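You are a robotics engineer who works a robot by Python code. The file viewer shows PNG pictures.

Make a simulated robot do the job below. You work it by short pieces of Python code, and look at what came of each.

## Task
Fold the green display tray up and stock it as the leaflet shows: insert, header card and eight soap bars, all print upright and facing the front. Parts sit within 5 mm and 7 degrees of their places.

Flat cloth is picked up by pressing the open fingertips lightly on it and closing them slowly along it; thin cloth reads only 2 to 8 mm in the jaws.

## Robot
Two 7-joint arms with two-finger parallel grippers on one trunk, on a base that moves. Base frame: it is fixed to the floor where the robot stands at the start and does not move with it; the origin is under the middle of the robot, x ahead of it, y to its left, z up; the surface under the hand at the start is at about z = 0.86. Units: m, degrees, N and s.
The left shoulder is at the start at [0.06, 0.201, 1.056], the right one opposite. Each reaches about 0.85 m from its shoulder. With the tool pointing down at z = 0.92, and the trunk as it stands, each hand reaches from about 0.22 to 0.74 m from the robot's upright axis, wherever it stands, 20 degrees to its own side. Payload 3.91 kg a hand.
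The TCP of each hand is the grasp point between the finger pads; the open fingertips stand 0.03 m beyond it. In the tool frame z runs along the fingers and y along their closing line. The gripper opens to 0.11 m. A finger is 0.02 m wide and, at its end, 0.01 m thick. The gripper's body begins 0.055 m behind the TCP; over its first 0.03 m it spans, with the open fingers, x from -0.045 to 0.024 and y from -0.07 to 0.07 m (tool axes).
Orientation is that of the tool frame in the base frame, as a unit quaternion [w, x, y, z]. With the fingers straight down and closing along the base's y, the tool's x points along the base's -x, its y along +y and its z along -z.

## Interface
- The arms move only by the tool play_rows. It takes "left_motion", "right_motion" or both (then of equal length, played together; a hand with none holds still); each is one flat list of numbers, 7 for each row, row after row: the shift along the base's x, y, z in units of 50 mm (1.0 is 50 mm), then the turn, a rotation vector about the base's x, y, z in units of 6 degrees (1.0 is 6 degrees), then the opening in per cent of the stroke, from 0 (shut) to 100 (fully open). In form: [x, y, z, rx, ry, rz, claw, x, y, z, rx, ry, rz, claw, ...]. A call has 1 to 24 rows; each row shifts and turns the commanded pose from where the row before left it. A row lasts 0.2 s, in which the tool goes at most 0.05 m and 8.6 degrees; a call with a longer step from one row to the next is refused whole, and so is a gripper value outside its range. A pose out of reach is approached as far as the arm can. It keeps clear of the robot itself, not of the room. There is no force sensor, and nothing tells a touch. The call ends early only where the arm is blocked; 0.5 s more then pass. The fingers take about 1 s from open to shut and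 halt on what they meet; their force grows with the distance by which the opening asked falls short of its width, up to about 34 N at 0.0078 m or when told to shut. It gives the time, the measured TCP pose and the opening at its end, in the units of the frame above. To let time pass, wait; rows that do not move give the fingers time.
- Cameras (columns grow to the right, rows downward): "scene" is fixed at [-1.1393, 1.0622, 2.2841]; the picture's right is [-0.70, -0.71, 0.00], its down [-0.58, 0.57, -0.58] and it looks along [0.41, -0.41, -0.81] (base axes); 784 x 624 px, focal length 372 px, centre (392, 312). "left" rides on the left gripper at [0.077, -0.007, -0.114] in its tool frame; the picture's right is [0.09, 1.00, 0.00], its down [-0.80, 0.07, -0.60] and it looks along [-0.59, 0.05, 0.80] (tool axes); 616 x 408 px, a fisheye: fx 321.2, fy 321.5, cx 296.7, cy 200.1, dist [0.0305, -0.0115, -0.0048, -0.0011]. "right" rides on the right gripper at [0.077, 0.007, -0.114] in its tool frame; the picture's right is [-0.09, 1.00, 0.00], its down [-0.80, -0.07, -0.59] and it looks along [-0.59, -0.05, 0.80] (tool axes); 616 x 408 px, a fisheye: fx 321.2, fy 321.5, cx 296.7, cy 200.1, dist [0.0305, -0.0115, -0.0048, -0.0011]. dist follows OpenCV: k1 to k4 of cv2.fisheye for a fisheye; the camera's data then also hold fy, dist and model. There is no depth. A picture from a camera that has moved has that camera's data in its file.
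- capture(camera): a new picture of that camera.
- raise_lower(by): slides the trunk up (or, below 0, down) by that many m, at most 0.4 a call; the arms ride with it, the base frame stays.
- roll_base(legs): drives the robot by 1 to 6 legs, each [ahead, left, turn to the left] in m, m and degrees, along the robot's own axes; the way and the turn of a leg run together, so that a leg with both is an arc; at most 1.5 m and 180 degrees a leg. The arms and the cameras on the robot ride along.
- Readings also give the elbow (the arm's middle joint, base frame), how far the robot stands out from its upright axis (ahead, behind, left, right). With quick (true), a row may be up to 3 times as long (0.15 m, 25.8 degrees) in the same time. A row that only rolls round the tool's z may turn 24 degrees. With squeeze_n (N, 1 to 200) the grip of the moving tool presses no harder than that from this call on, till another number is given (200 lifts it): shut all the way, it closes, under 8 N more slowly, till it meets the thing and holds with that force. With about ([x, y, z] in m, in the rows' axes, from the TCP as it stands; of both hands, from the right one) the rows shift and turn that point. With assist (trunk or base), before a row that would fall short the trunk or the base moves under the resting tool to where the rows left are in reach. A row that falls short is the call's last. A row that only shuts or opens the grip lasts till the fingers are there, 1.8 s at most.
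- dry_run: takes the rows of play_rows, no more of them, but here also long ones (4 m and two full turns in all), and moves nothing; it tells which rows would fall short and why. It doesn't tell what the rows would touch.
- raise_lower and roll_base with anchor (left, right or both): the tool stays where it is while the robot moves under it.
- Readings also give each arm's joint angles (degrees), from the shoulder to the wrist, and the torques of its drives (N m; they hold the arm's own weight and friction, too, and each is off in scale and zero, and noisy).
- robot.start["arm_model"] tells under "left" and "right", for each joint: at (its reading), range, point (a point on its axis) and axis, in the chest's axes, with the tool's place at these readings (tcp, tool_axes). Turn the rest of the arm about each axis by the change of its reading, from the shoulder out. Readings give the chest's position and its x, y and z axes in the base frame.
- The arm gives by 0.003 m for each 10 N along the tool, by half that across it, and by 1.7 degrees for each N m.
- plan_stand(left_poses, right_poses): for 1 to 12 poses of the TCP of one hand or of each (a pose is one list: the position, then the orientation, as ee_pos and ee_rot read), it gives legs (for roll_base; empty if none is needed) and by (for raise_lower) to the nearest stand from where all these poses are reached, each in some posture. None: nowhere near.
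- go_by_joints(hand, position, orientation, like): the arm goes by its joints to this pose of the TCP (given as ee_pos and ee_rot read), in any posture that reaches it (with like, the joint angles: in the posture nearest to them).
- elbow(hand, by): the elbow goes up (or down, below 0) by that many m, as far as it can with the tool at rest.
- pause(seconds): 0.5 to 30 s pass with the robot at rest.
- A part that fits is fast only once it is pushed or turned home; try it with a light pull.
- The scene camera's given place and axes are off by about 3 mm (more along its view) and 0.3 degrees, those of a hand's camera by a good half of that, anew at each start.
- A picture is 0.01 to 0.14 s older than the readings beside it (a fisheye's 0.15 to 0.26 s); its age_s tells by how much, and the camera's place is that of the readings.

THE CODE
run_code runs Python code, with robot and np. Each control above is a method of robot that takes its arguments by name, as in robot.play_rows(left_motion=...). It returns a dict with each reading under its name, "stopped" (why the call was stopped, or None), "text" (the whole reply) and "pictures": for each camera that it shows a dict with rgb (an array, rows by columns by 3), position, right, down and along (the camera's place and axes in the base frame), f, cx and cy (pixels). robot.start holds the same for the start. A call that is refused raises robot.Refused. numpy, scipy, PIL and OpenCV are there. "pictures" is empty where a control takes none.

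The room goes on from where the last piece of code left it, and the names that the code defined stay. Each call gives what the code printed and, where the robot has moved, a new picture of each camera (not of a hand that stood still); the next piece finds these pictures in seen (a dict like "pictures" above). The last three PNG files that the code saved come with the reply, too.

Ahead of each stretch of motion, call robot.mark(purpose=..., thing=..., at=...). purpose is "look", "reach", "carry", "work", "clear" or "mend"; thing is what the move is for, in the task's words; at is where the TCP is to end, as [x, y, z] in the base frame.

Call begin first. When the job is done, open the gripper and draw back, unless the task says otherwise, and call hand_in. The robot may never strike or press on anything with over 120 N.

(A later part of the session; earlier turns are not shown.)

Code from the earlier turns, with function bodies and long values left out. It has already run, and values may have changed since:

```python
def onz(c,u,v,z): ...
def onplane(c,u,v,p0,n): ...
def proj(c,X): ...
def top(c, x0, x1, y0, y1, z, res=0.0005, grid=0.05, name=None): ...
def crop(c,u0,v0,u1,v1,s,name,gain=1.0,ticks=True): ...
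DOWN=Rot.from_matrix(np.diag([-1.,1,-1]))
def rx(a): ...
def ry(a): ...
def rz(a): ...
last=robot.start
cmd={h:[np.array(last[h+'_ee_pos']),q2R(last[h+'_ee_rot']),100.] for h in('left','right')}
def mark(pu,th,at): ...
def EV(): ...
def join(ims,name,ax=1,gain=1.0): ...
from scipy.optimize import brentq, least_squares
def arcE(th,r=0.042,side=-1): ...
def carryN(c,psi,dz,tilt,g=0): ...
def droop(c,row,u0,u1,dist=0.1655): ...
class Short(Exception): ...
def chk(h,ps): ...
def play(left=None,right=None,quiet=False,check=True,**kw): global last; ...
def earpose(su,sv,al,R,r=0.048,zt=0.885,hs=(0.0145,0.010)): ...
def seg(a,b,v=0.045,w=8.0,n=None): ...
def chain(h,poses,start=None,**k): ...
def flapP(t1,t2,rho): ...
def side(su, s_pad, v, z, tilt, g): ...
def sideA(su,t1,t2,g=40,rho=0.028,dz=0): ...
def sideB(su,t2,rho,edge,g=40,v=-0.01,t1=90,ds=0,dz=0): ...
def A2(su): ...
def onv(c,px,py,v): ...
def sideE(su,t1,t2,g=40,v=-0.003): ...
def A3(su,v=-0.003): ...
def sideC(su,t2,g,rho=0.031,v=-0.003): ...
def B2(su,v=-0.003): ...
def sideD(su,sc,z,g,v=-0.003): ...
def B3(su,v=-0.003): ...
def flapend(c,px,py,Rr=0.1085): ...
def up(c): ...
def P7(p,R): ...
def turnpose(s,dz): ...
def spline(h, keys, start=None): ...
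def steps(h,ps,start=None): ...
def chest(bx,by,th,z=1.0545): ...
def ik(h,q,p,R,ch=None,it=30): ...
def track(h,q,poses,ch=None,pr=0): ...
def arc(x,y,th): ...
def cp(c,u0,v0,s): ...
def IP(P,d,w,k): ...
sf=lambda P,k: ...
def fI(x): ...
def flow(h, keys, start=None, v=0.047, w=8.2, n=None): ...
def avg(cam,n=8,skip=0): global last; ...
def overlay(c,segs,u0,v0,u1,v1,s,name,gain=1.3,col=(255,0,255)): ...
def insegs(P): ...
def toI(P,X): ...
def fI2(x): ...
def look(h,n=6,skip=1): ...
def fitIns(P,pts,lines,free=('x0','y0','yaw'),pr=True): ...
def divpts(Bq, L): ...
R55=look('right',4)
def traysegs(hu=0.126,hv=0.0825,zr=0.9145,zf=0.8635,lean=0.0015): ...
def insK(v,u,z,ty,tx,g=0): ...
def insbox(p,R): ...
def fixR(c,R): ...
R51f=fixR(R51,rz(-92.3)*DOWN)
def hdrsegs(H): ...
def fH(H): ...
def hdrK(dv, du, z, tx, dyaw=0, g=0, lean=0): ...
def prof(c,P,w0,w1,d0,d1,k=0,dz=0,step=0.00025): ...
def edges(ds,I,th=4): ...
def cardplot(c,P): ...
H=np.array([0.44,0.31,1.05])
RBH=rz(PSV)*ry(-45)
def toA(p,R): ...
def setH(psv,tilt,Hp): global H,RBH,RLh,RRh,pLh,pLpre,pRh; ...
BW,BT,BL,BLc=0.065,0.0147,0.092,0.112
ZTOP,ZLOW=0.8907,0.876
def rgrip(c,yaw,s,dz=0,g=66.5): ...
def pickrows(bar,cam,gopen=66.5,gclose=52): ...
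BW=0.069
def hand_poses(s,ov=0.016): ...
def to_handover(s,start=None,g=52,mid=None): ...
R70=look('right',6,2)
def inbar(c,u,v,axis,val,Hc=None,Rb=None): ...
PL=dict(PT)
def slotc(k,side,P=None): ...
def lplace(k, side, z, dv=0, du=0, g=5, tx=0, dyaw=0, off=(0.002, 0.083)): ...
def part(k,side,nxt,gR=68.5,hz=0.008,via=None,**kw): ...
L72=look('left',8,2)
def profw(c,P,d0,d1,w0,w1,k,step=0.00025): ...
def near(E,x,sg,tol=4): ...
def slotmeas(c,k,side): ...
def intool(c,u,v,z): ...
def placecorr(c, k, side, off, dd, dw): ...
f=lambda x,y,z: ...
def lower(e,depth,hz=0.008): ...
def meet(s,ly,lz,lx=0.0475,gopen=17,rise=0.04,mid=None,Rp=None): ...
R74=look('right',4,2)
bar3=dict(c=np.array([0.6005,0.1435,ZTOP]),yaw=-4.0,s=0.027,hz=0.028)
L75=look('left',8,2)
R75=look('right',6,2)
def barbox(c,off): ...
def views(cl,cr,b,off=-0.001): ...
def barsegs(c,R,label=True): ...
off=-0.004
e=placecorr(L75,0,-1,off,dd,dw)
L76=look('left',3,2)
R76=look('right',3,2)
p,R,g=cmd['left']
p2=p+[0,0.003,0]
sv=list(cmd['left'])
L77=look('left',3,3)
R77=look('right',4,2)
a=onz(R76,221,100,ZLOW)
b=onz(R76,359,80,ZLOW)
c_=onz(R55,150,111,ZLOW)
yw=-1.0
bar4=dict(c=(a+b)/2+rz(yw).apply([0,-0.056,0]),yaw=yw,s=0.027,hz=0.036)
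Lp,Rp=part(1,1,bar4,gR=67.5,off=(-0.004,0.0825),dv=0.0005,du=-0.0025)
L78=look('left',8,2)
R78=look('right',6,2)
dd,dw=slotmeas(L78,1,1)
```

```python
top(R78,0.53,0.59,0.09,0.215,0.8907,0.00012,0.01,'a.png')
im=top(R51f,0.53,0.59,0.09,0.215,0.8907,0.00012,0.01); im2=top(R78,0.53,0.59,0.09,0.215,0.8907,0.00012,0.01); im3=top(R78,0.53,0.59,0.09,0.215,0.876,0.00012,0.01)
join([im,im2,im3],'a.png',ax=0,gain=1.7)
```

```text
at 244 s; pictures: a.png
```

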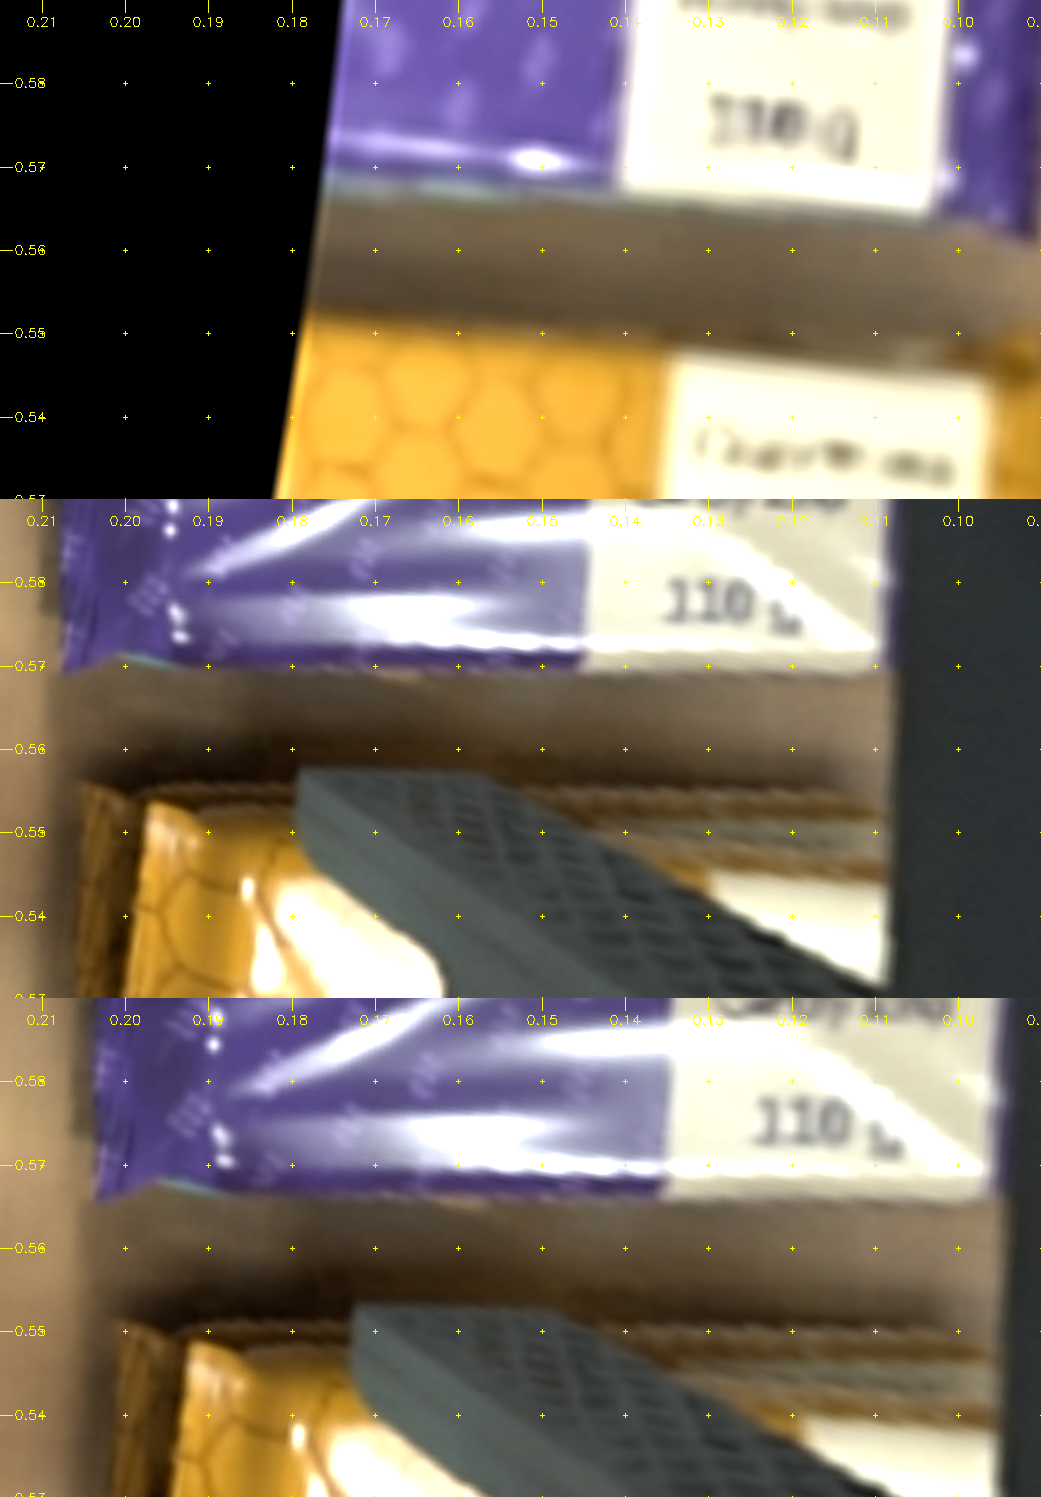

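```python
off=-0.0056
e=placecorr(L78,1,1,off,dd,dw)
e[1]*=0.7
Lp=lower(e,0.025)
bar4.update(c=np.array([0.600,0.1468,ZLOW]),yaw=-0.8,s=-0.026)
eR=R78['tcp']-cmd['right'][0]; eR[2]=0; eR[1]=-0.001
hv=rgrip(bar4['c'],bar4['yaw'],bar4['s'],0.033,67.5); hv[0]=hv[0]-eR+[0.001,0,0]
Rp=flow('right',[tuple(hv)],v=0.016)
mark('carry','lavender soap bar',Lp[-1][0])
play(left=Lp,right=Rp)
L79=look('left',3,2);R79=look('right',5,2)
crop(L79,170,0,420,250,3.5,'a.png',gain=1.6); overlay(R79,barsegs(bar4['c'],rz(bar4['yaw'])),130,0,470,250,3.5,'b.png',gain=1.4)
```

```text
bar lower edge above mouth 0.0064 correction mm [-0.1 -9.6  0. ]
t 245.0 stopped None
left [0.4688 0.5885 0.9832] err mm [ 0.6 -2.1  9.5] deg [ 0.1 -0.1 -0.1] w 0.0154 
   q [35.5, 66.2, 66.8, 75.5, 102.5, -86.3, -68.5] elbow [0.1826, 0.7192, 1.2066] tq [-1.63, -10.32, 0.58, -1.87, -0.53, 0.01, -0.05]
right [0.6018 0.119  0.9316] err mm [-0.1 -2.8 -0.1] deg [-0.  -0.2 -0. ] w 0.0742 
   q [6.9, 60.6, 6.6, 59.8, -29.6, 61.6, 111.4] elbow [0.3414, 0.0242, 1.2845] tq [-6.55, -19.35, 2.22, -5.16, 0.0, 0.14, 0.04]
left cam-derived tcp - cmd mm [-0.3 -2.   9.8] reading - cmd [ 0.6 -2.1  9.5]
right cam-derived tcp - cmd mm [-2.2 -0.7  1.3] reading - cmd [-0.1 -2.8 -0.1]
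at 245 s; pictures: scene, right, left, a.png, b.png
```

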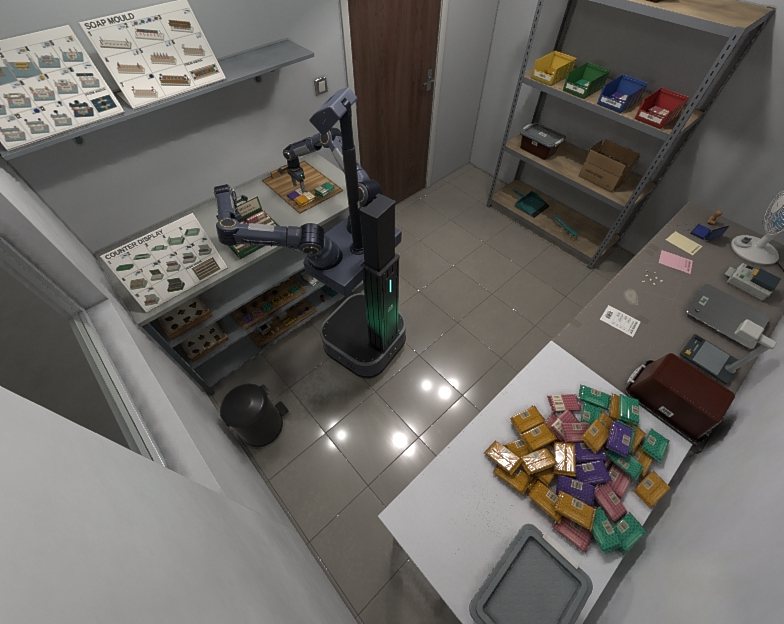

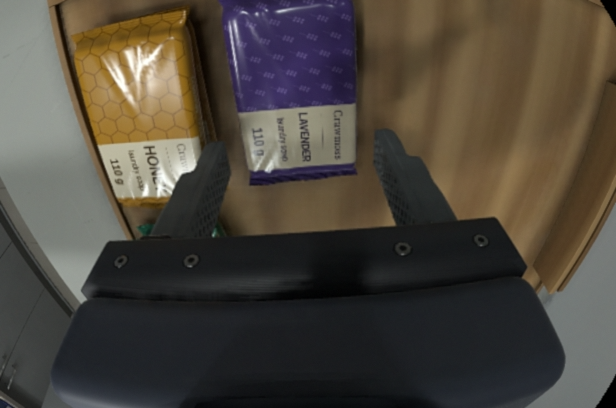

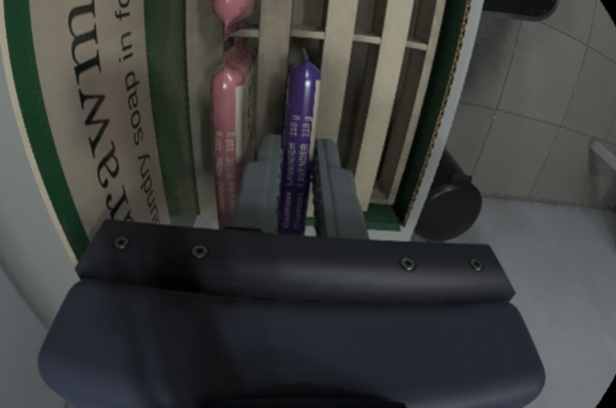

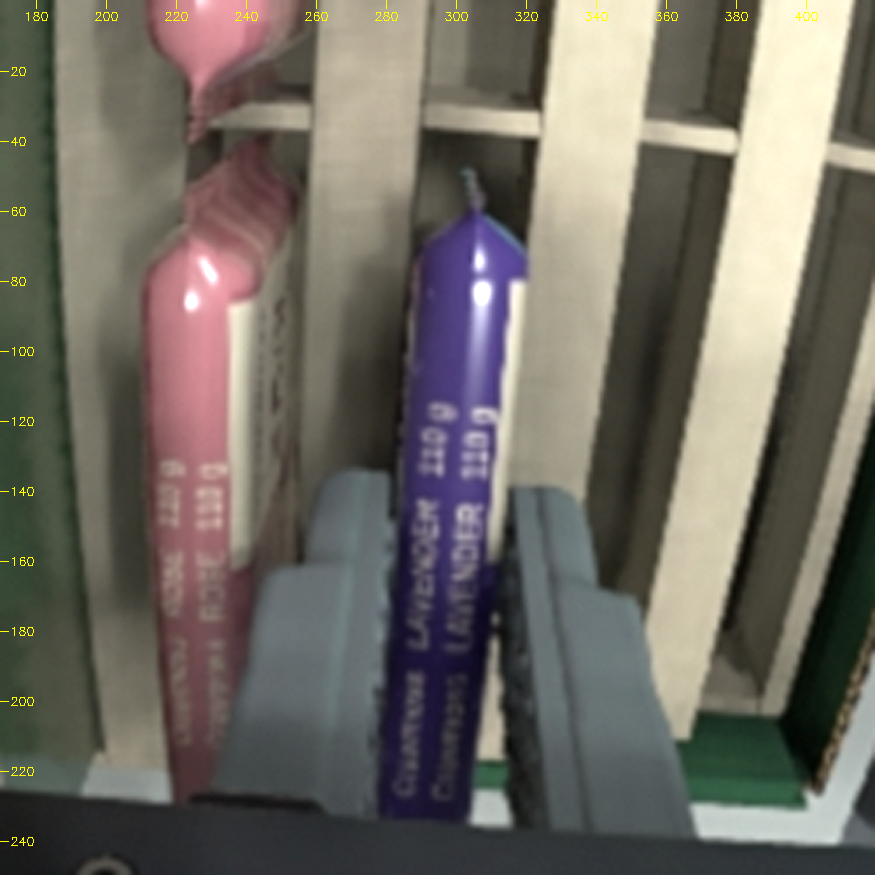

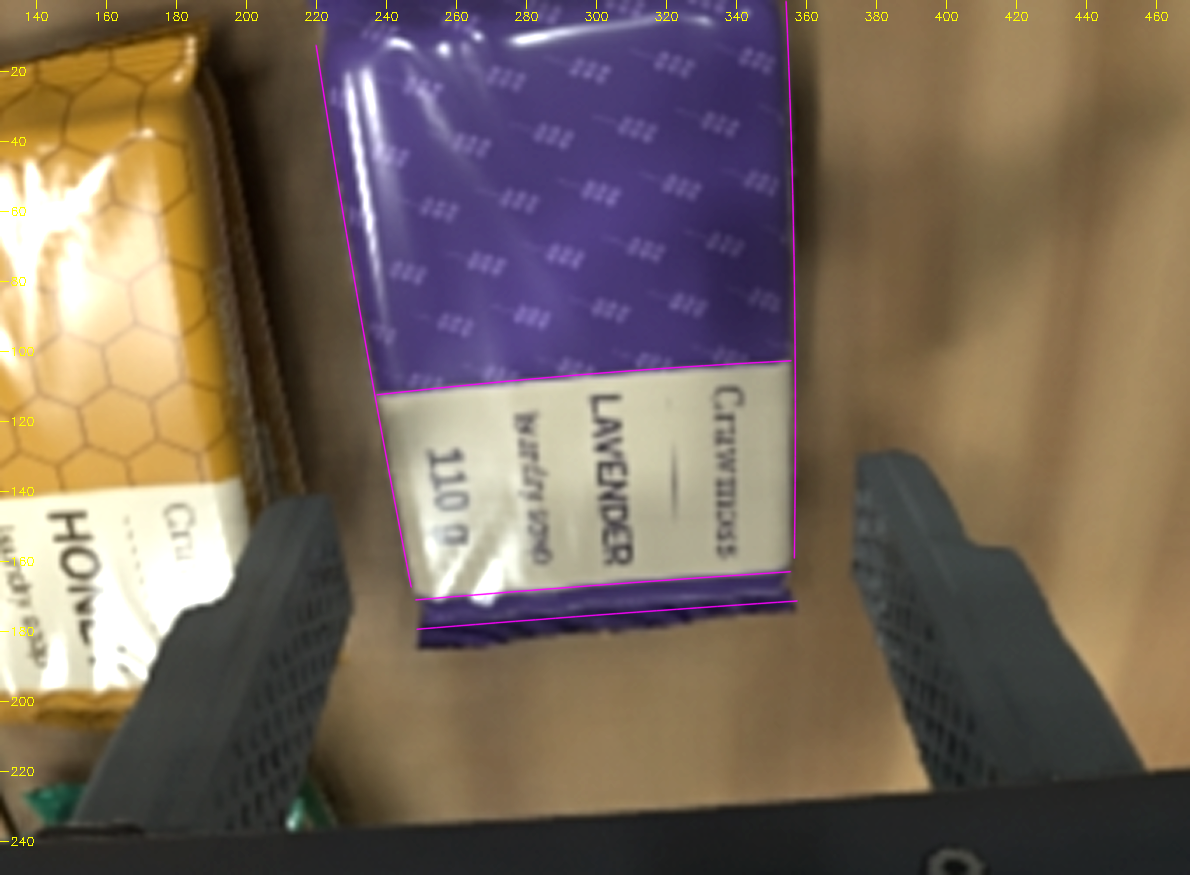

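```python
L79=look('left',10,0)
join([crop(L78,270,30,335,240,7,'t.png',gain=2.2),crop(L79,270,30,335,240,7,'t.png',gain=2.2)],'a.png')
S79=avg('scene',10); crop(S79,205,180,285,265,11,'b.png',gain=1.4)
slotmeas(L79,1,1)
```

```text
left cam-derived tcp - cmd mm [-0.3 -2.   9.8] reading - cmd [ 0.6 -2.1  9.5]
slot edge offsets mm: d [ 0.   -0.23 -0.03] w [0.72 0.77]
at 245 s; pictures: t.png, a.png, b.png
```

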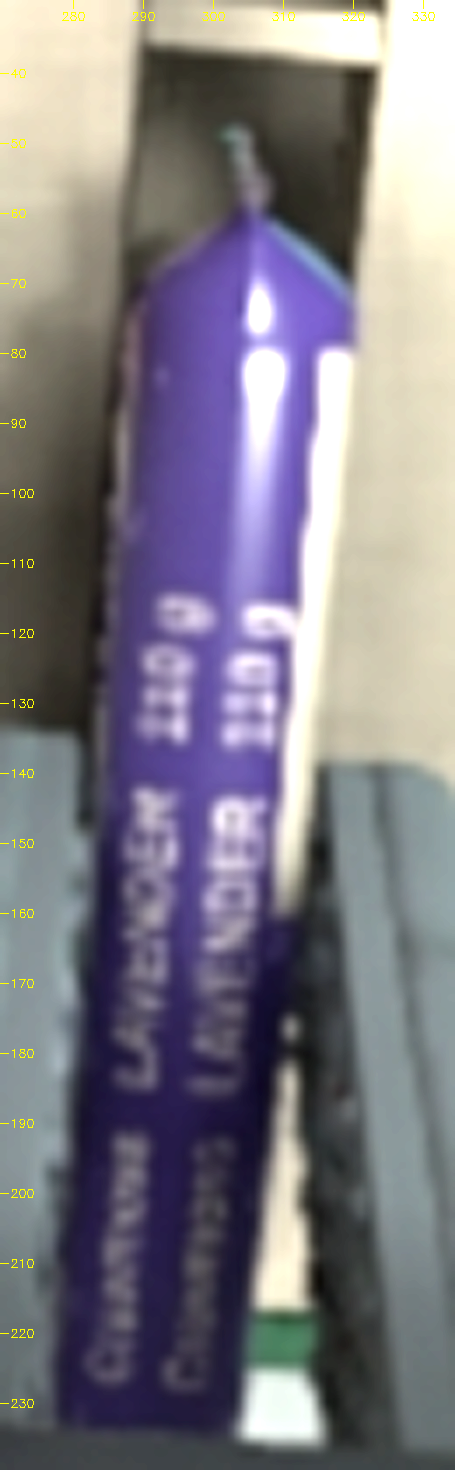

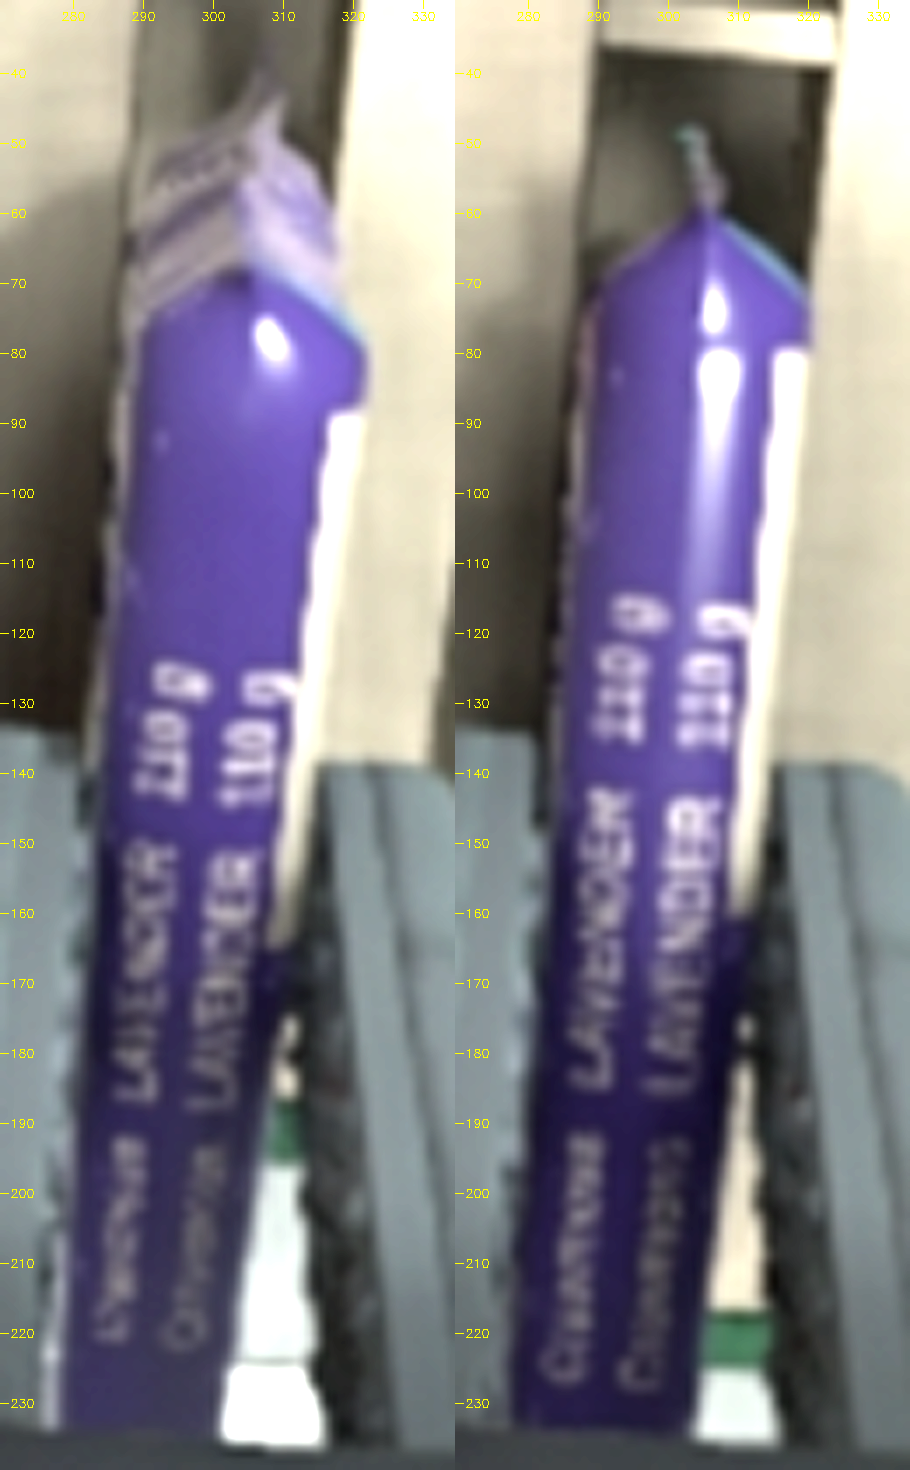

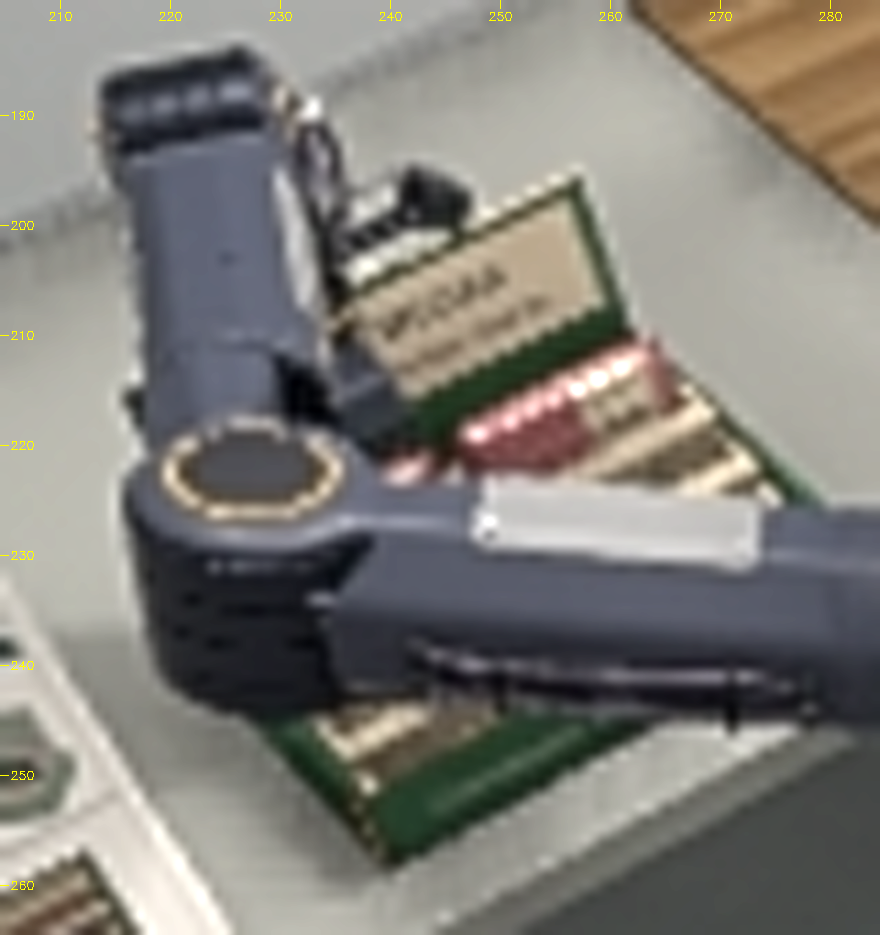

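```python
M=[((306,67),(306,59.5),0.0155),((319,88.5),(318,79.5),0.018),((296,124),(296,114.5),0.0135),((293,143.5),(293,135.5),0.0135),((291,149.7),(292,142.3),0.0135),((310,165),(310,160.3),0.018),((289,187),(289,185),0.0135),((288,192.3),(288,191.7),0.0135),((285,221.3),(285,227),0.0135)]
X0=np.array([intool(L78,*a,z) for a,b,z in M])
piv=np.array([0,0,0.023])
def mv(x,X): return ry(x[0]).apply(X-piv)+piv+[x[1],0,x[2]]
def fr(x): return np.r_[proj(L78,L78['tcp']+L78['R'].apply(mv(x,X0)))[:,1]-[b[1] for a,b,z in M],x[1]*100,x[2]*100]
s=least_squares(fr,[-10,0,0]); print(s.x,np.round(s.fun,1)); XT=s.x
HL=0.0575
cor=np.array([[off+a*HL,0,z] for a in(1,-1) for z in(0.013,0.082)])
W9=L79['tcp']+L79['R'].apply(mv(XT,cor)); print('corners near top, near low, far top, far low (w from slot middle, z from mouth)')
for X in W9: print(np.round([-(toI(PL,X)[1]-toI(PL,slotc(1,1))[1]-0.0007),X[2]-slotc(1,1)[2]],4))
```

```text
[-14.618    0.0011  -0.0016] [-1.2  1.3 -0.3 -0.3 -0.2  1.8 -0.2 -0.6 -0.4  0.1 -0.2]
corners near top, near low, far top, far low (w from slot middle, z from mouth)
[-0.0604  0.0424]
[-0.0429 -0.0244]
[0.0508 0.0716]
[0.0683 0.0048]
at 245 s; pictures: none, as the robot has not moved
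```

```python
XT=np.array([-13.5,0.0011,-0.001])
NL=mv(XT,np.array([off+HL,0,0.082]))   # near low corner in the tool frame
eL=np.array([0.0003,0.0,0.0003])
def mendpose(u,z,phi):
    R=rz(PL['yaw']-180)*rx(phi)*rz(90)*DOWN*ry(-XT[0])
    return [slotc(1,1)+rz(PL['yaw']-180).apply([0,u-0.0007,z])-R.apply(NL)-eL,R,5]
print('now',mendpose(-0.0435,-0.023,13.5)[0],cmd['left'][0],np.degrees((mendpose(0,0,13.5)[1]*cmd['left'][1].inv()).magnitude()))
Lp=[mendpose(-0.0435,-0.022,13.5),mendpose(-0.045,-0.016,12.5),mendpose(-0.052,-0.011,8),mendpose(-0.0575,-0.007,5),mendpose(-0.0575,-0.007,5)]
bar4.update(c=np.array([0.601,0.1455,ZLOW]),s=-0.026)
eR=R79['tcp']-cmd['right'][0]; eR[2]=0
g=rgrip(bar4['c'],bar4['yaw'],bar4['s']); p=g[0]-eR; R=g[1]
Rp=[[p+[0,0,0.022],R,67.5],[p+[0,0,0.014],R,67.5],[p+[0,0,0.009],R,67.5],[p+[0.0015,0,0.007],R,67.5],[p+[0.003,0,0.003],R,67.5],[p+[0.003,0,0.0],R,67.5],[p+[0.003,0,0.0],R,52]]
mark('mend','lavender soap bar',Lp[-1][0])
play(left=Lp,right=Rp)
L80=look('left',6,2);R80=look('right',4,2)
overlay(L80,insegs(PL)+[(L80['tcp']+L80['R'].apply(mv(XT,cor[0])),L80['tcp']+L80['R'].apply(mv(XT,cor[1])))],200,0,420,250,4,'a.png',gain=1.6); overlay(R80,barsegs(bar4['c'],rz(bar4['yaw'])),130,0,470,250,3,'b.png',gain=1.4)
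slotmeas(L80,1,1)
```

```text
now [0.4672 0.5895 0.9844] [0.4682 0.5906 0.9737] 7.111936473907612e-15
t 247.2 stopped None
left [0.4678 0.5887 0.9936] err mm [ 0.6  0.1 -0.2] deg [ 0.1 -0.1 -0.2] w 0.0154 
   q [38.8, 67.7, 71.8, 73.1, 107.3, -87.5, -72.6] elbow [0.1735, 0.7261, 1.1967] tq [-5.45, -17.1, 6.22, -1.38, 0.24, 0.11, -0.02]
right [0.6049 0.1197 0.8985] err mm [-0.9 -0.5 -0.2] deg [-0.1 -0.1 -0. ] w 0.0683 
   q [8.6, 64.7, 7.5, 58.1, -31.6, 59.2, 111.7] elbow [0.3514, 0.023, 1.2648] tq [-6.42, -19.83, 2.42, -4.74, 0.08, 0.17, 0.01]
left cam-derived tcp - cmd mm [0.7 3.6 2.6] reading - cmd [ 0.6  0.1 -0.2]
right cam-derived tcp - cmd mm [-2.3 -0.6  0.6] reading - cmd [-0.9 -0.5 -0.2]
slot edge offsets mm: d [-0.98 -1.24 -1.  ] w [-0.47 -0.45]
at 247 s; pictures: scene, right, left, a.png, b.png
```

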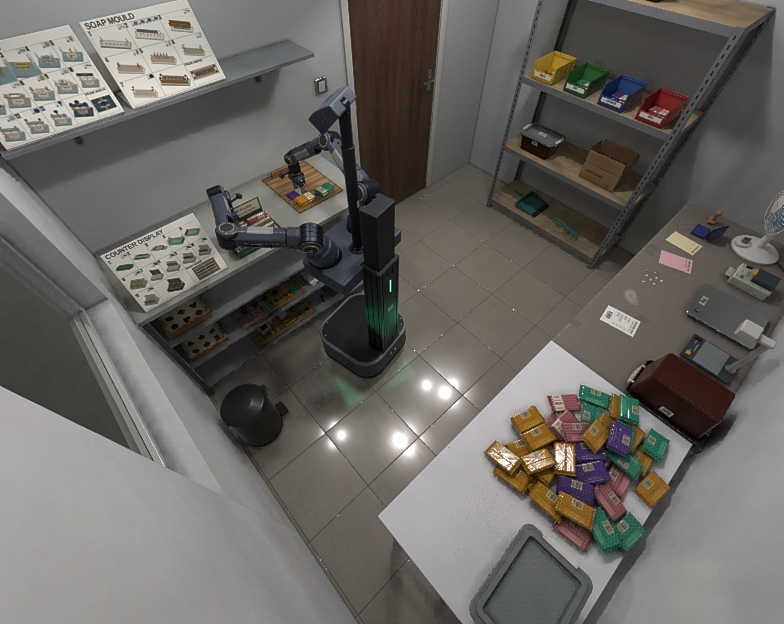

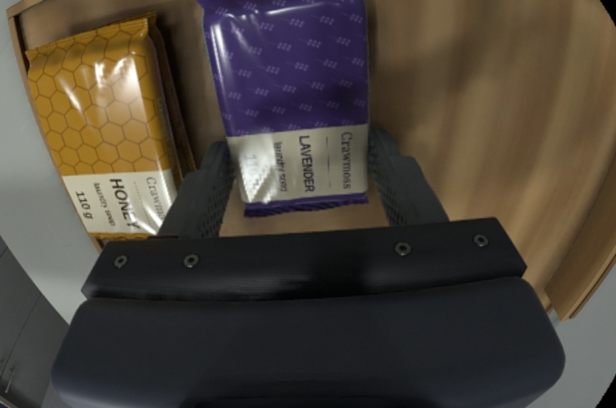

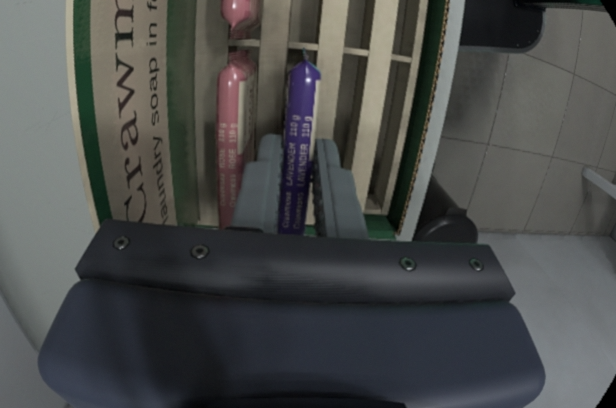

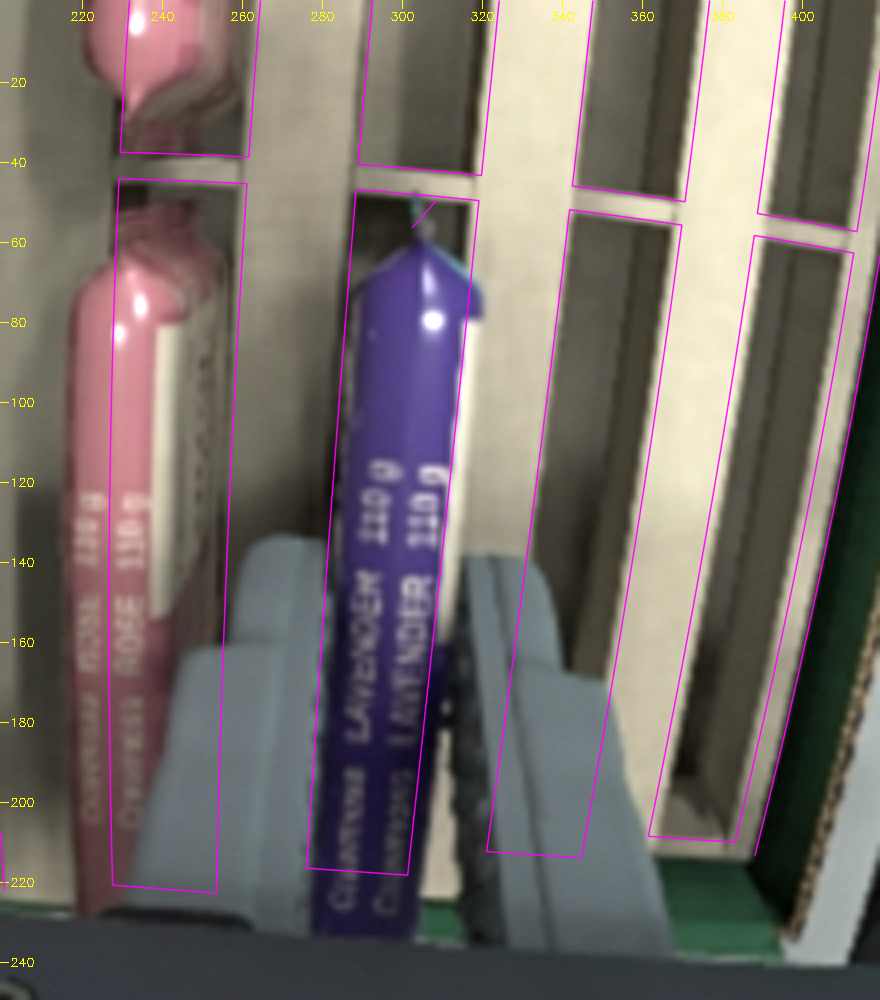

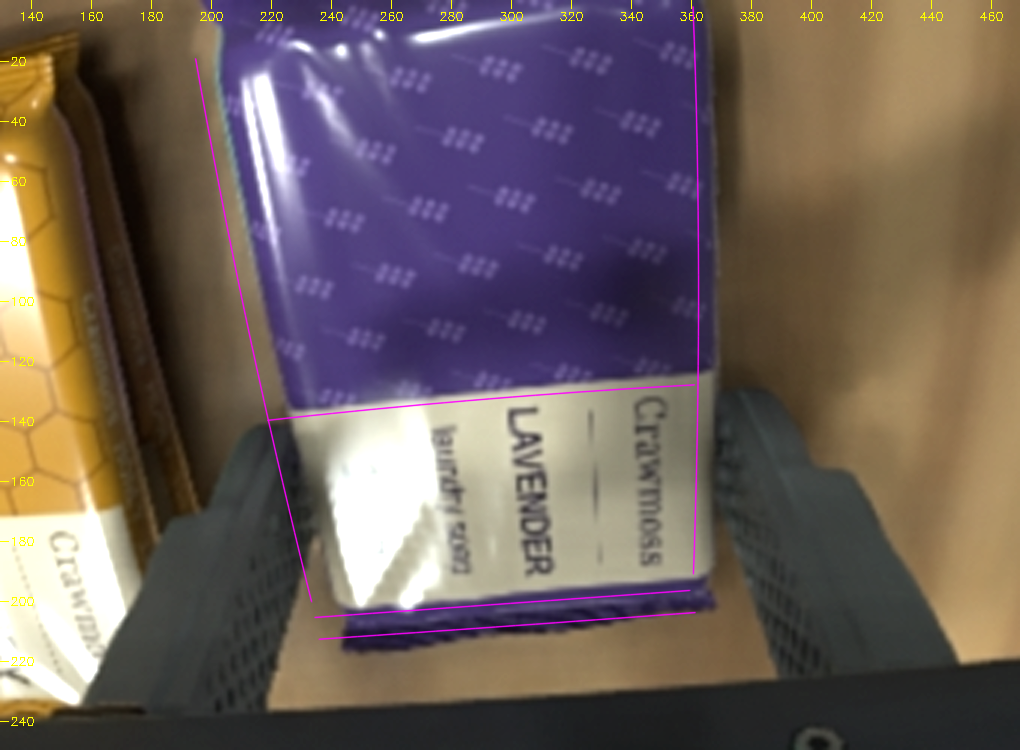

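```python
Lp=[mendpose(-0.060,-0.0075,5),mendpose(-0.060,-0.008,4.5),mendpose(-0.060,-0.010,2.5),mendpose(-0.0595,-0.014,0.5),mendpose(-0.059,-0.019,0),mendpose(-0.059,-0.024,0)]
play(left=Lp)
L81=look('left',6,2)
overlay(L81,[(L81['tcp']+L81['R'].apply(mv(XT,cor[0])),L81['tcp']+L81['R'].apply(mv(XT,cor[1])))],200,0,420,250,4,'a.png',gain=1.6)
slotmeas(L81,1,1)
```

```text
t 248.7 stopped None
left [0.4672 0.5947 0.9717] err mm [-0.2  0.4 -0.4] deg [-0.3  0.  -0. ] w 0.0154 
   q [41.2, 70.8, 72.5, 71.1, 109.3, -85.9, -76.3] elbow [0.1686, 0.7328, 1.1742] tq [-4.78, -17.67, 6.19, -1.73, 0.1, -0.04, -0.09]
right [0.6048 0.1197 0.8985] err mm [-1.  -0.5 -0.2] deg [-0.1 -0.1 -0. ] w 0.0683 
   q [8.6, 64.7, 7.5, 58.1, -31.6, 59.2, 111.7] elbow [0.3514, 0.023, 1.2648] tq [-6.43, -19.62, 2.28, -4.95, 0.07, 0.17, 0.06]
left cam-derived tcp - cmd mm [-0.2  2.4  0.2] reading - cmd [-0.2  0.4 -0.4]
slot edge offsets mm: d [-0.51 -1.06  1.76] w [-1.43 -1.46]
at 249 s; pictures: scene, left, a.png
```

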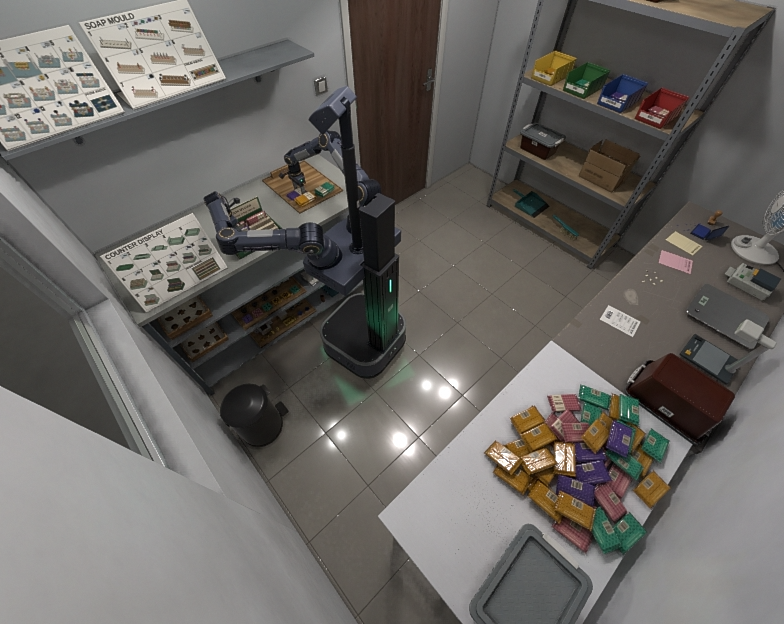

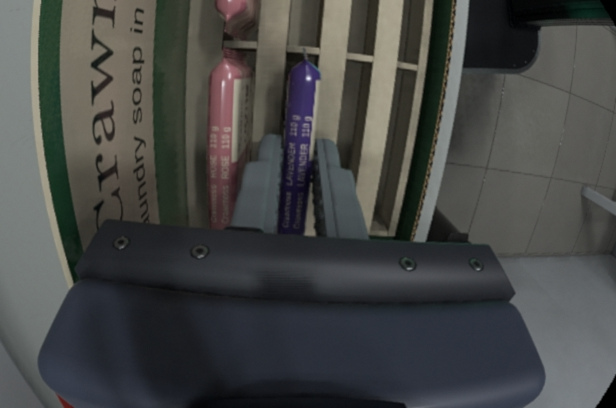

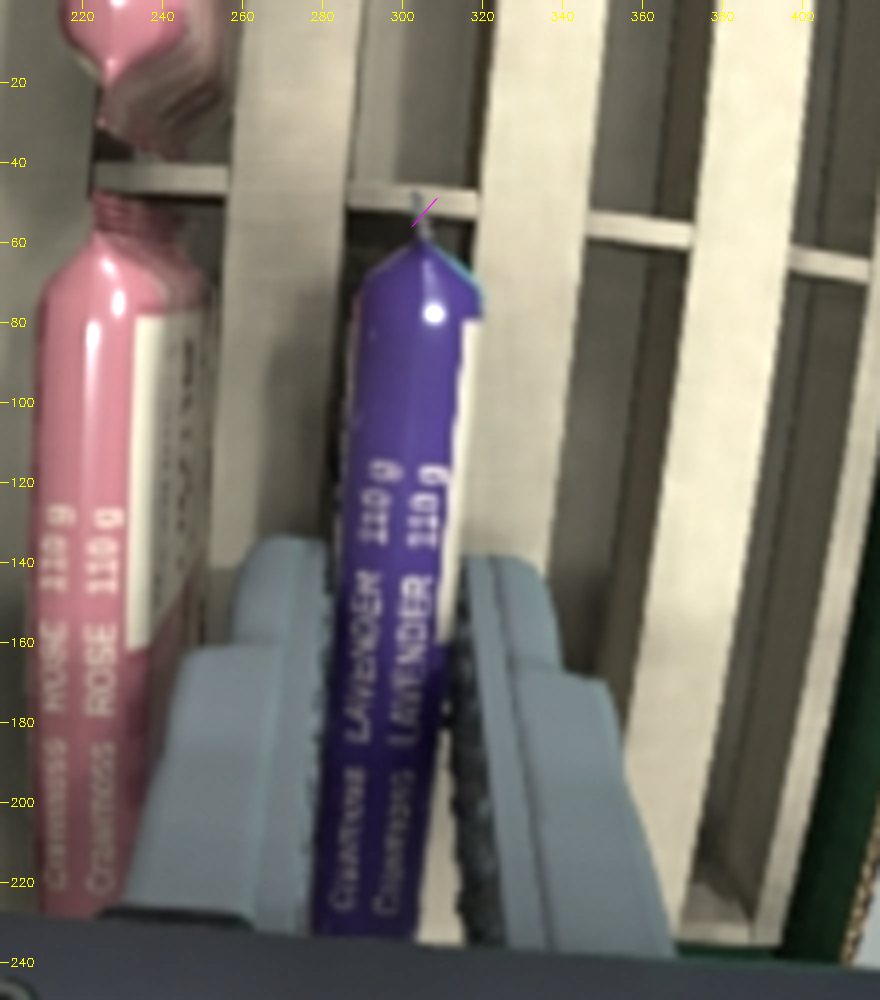

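```python
def strue(c,u,v,z=0.0155,lab=-0.0065):
    R=c['R'];p=c['tcp']; x=R.inv().apply(onplane(c,u,v,p+R.apply([0,0,z]),R.apply([0,0,1]))-p)[0]
    return lab-x
for n,c,uv,z,s_,ly,o in [('rose1',R70,(300,226.5),0.0165,0.027,-0.0045,-0.001),('rose2',R74,(300,223),0.0145,0.027,-0.0035,-0.0047),('lav1',R77,(300,222),0.014,0.027,-0.004,-0.0058)]:
    st=strue(c,*uv,z); print(n,round(st,4),'predicted off',round(ly-(s_-st),4),'seen',o)
st=strue(R80,295,130,0.0145); print(st)
ly=(-0.026-st)+0.0025+0.002; print('ly',ly)
Lp,Rp=meet(-0.026,ly,0.0022)
mark('carry','lavender soap bar',Rp[-1][0])
# stop short of the bar this once: the other end is held
play(left=Lp[:-4],right=Rp)
L82=look('left',4,3);R82=look('right',4,2)
overlay(L82,barsegs(H+RBH.apply([0,-0.026-st,0]),RBH),130,0,470,250,3.5,'a.png',gain=1.6); LpRest=Lp[-4:]
```

```text
rose1 0.0308 predicted off -0.0007 seen -0.001
rose2 0.0268 predicted off -0.0037 seen -0.0047
lav1 0.0257 predicted off -0.0053 seen -0.0058
-0.025979418043808458
ly 0.004479418043808459
21 13 (np.float64(0.0427), np.float64(7.53)) (np.float64(0.0305), np.float64(8.06))
t 252.6 stopped None
left [0.4697 0.3526 1.1241] err mm [ 1.4 -0.3 -0.3] deg [ 0.   0.4 -0. ] w 0.0439 
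   q [23.5, 69.5, 76.1, 68.2, 145.8, -80.0, 20.5] elbow [0.2295, 0.6696, 1.2094] tq [-5.43, -16.82, 6.35, -1.06, 0.91, 0.45, -0.11]
right [0.4813 0.2606 1.0787] err mm [-1.7  0.1  0.5] deg [-0.   0.3 -0.5] w 0.0683 
   q [30.5, 42.4, 50.7, 96.3, -24.5, 39.7, 41.9] elbow [0.2614, -0.0958, 1.3369] tq [-4.38, -15.58, 5.98, -3.78, 0.5, -0.48, 0.06]
left cam-derived tcp - cmd mm [1.7 1.  0.5] reading - cmd [ 1.4 -0.3 -0.3]
right cam-derived tcp - cmd mm [-1.8 -0.4  1. ] reading - cmd [-1.7  0.1  0.5]
at 253 s; pictures: scene, right, left, a.png
```

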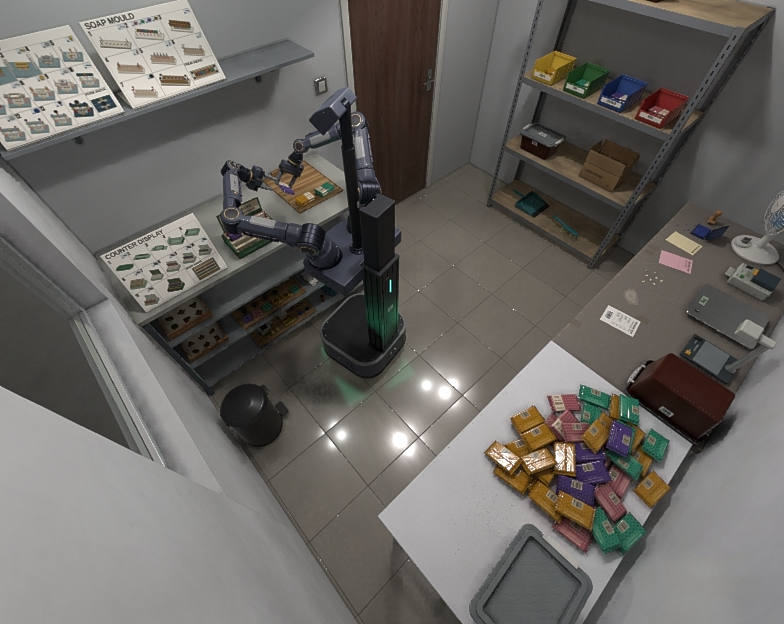

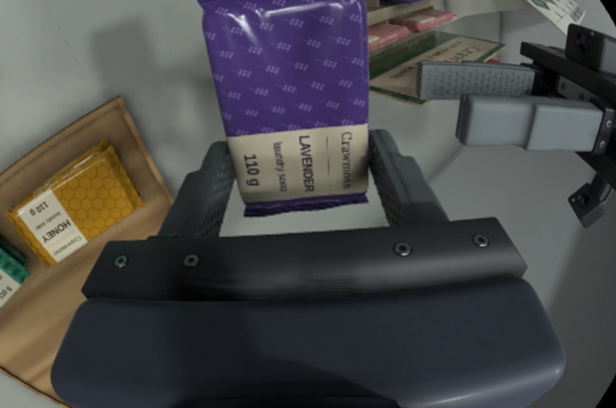

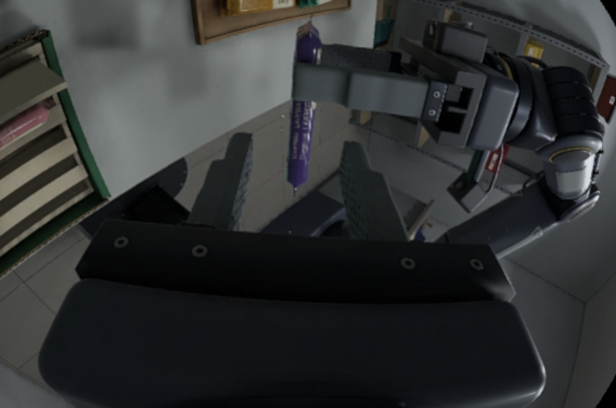

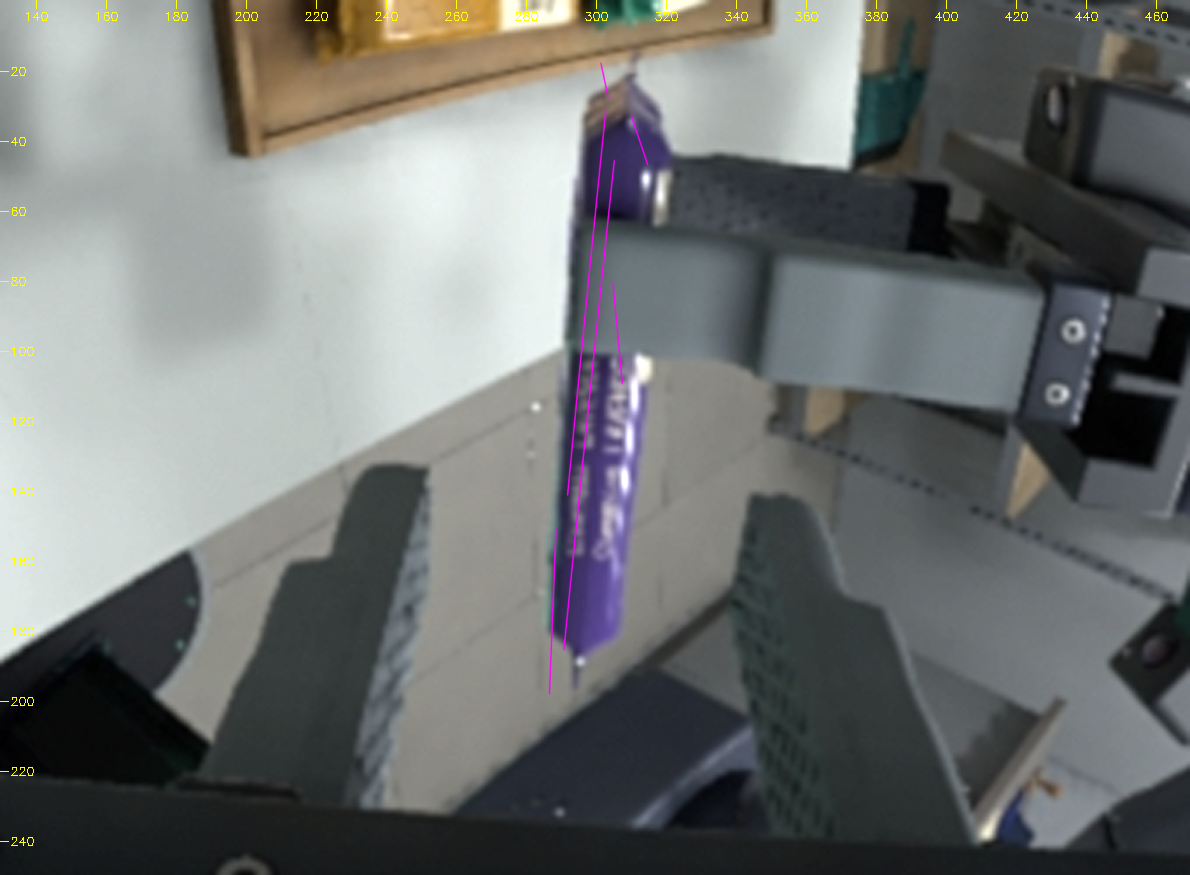

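```python
d=RBH.apply([0,0,0.0022]); Lp=[[p+d,R,g] for p,R,g in LpRest]
mark('reach','lavender soap bar',Lp[-1][0])
play(left=Lp)
assert 0.0135<last['left_grip_width']<0.017
def lplace(k,side,z,dv=0,du=0,g=5,tx=0,dyaw=0,off=(0.0,0.083)):
    # z: the bar's near low corner above the slot's mouth; off[0]: bar's middle along the tool's x
    Rt=rz(PL['yaw']-180+dyaw)*rx(tx); K=slotc(k,side)+rz(PL['yaw']-180).apply([dv,du-HL,z])
    return [K+Rt.apply([0,HL+off[0],off[1]]),Rt*rz(90)*DOWN,g]
bar5=dict(c=np.array([0.5097,0.006,ZTOP]),yaw=184.5,s=0.027,hz=0.028)
offx=ly-0.0005
Lp,Rp=part(1,-1,bar5,gR=70,off=(offx,0.0825),dv=0.0006,du=0.0005,tx=3); print(len(Lp),len(Rp),steps('left',Lp),steps('right',Rp))
mark('carry','lavender soap bar',lplace(1,-1,-0.025)[0])
play(left=Lp,right=Rp)
L83=look('left',8,2);R83=look('right',6,2)
BLc=0.115
def barsegs(c,R,label=True):
    f=lambda x,y,z:np.array(c)+R.apply([x,y,z]); o=[]
    q=[f(0.0335,BL/2,0.002),f(-0.0335,BL/2,0.002),f(-0.0335,-BL/2,0.002),f(0.0335,-BL/2,0.002)]; o+=[(q[1],q[2]),(q[3],q[0])]
    o+=[(f(BW/2,s*BLc/2,0),f(-BW/2,s*BLc/2,0)) for s in(1,-1)]
    if label: o+=[(f(0.032,y,BT/2),f(-0.032,y,BT/2)) for y in(-0.0065,-0.044)]
    return o
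def barbox(c,off):
    f=lambda x,y,z:c['tcp']+c['R'].apply([x+off,y,z])
    return [(f(0.0575,0,0.0135),f(0.0575,0,0.0825)),(f(0.0445,0.004,0.0185),f(0.0445,0.010,0.0185))]
views(L83,R83,bar5,offx)
dd,dw=slotmeas(L83,1,-1)
```

```text
t 254.3 stopped None
left [0.4631 0.3144 1.0937] err mm [ 1.7  0.6 -0.2] deg [0.1 0.4 0.1] w 0.0153 
   q [21.7, 72.2, 73.8, 72.5, 143.7, -73.5, 22.6] elbow [0.24, 0.6578, 1.2013] tq [-6.95, -16.86, 7.47, -0.71, 1.37, 0.63, -0.09]
right [0.4814 0.2595 1.0794] err mm [-1.6 -1.   1.2] deg [ 0.1  0.2 -0.4] w 0.0683 
   q [30.7, 42.3, 50.9, 96.3, -24.4, 39.8, 41.8] elbow [0.2636, -0.0953, 1.3348] tq [-4.79, -14.0, 5.73, -3.41, 0.45, -0.49, 0.05]
18 18 (np.float64(0.0254), np.float64(7.97)) (np.float64(0.0294), np.float64(8.17))
t 259.4 stopped None
left [0.4634 0.4727 1.0084] err mm [ 0.5  0.3 -1.4] deg [-0.2  0.3  0.1] w 0.0153 
   q [23.0, 66.6, 66.9, 80.6, 102.7, -90.4, -51.6] elbow [0.2239, 0.6658, 1.2225] tq [-5.72, -15.97, 6.14, -2.26, 0.01, 0.01, -0.02]
right [ 0.5116 -0.0232  0.9426] err mm [-0.2 -2.3  1.2] deg [ 0.1  0.5 -0.2] w 0.0773 
   q [50.4, 54.3, 54.0, 84.8, -67.1, 70.9, -64.5] elbow [0.2553, -0.1667, 1.2532] tq [-4.55, -17.8, 5.57, -2.42, 0.05, 0.11, 0.05]
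left cam-derived tcp - cmd mm [-0.7  0.7 -0.5] reading - cmd [ 0.5  0.3 -1.4]
right cam-derived tcp - cmd mm [-2.1 -0.6  1.9] reading - cmd [-0.2 -2.3  1.2]
slot edge offsets mm: d [-0.7  -0.96 -0.97] w [-2.99 -2.77]
at 259 s; pictures: scene, right, left, a.png, b.png
```

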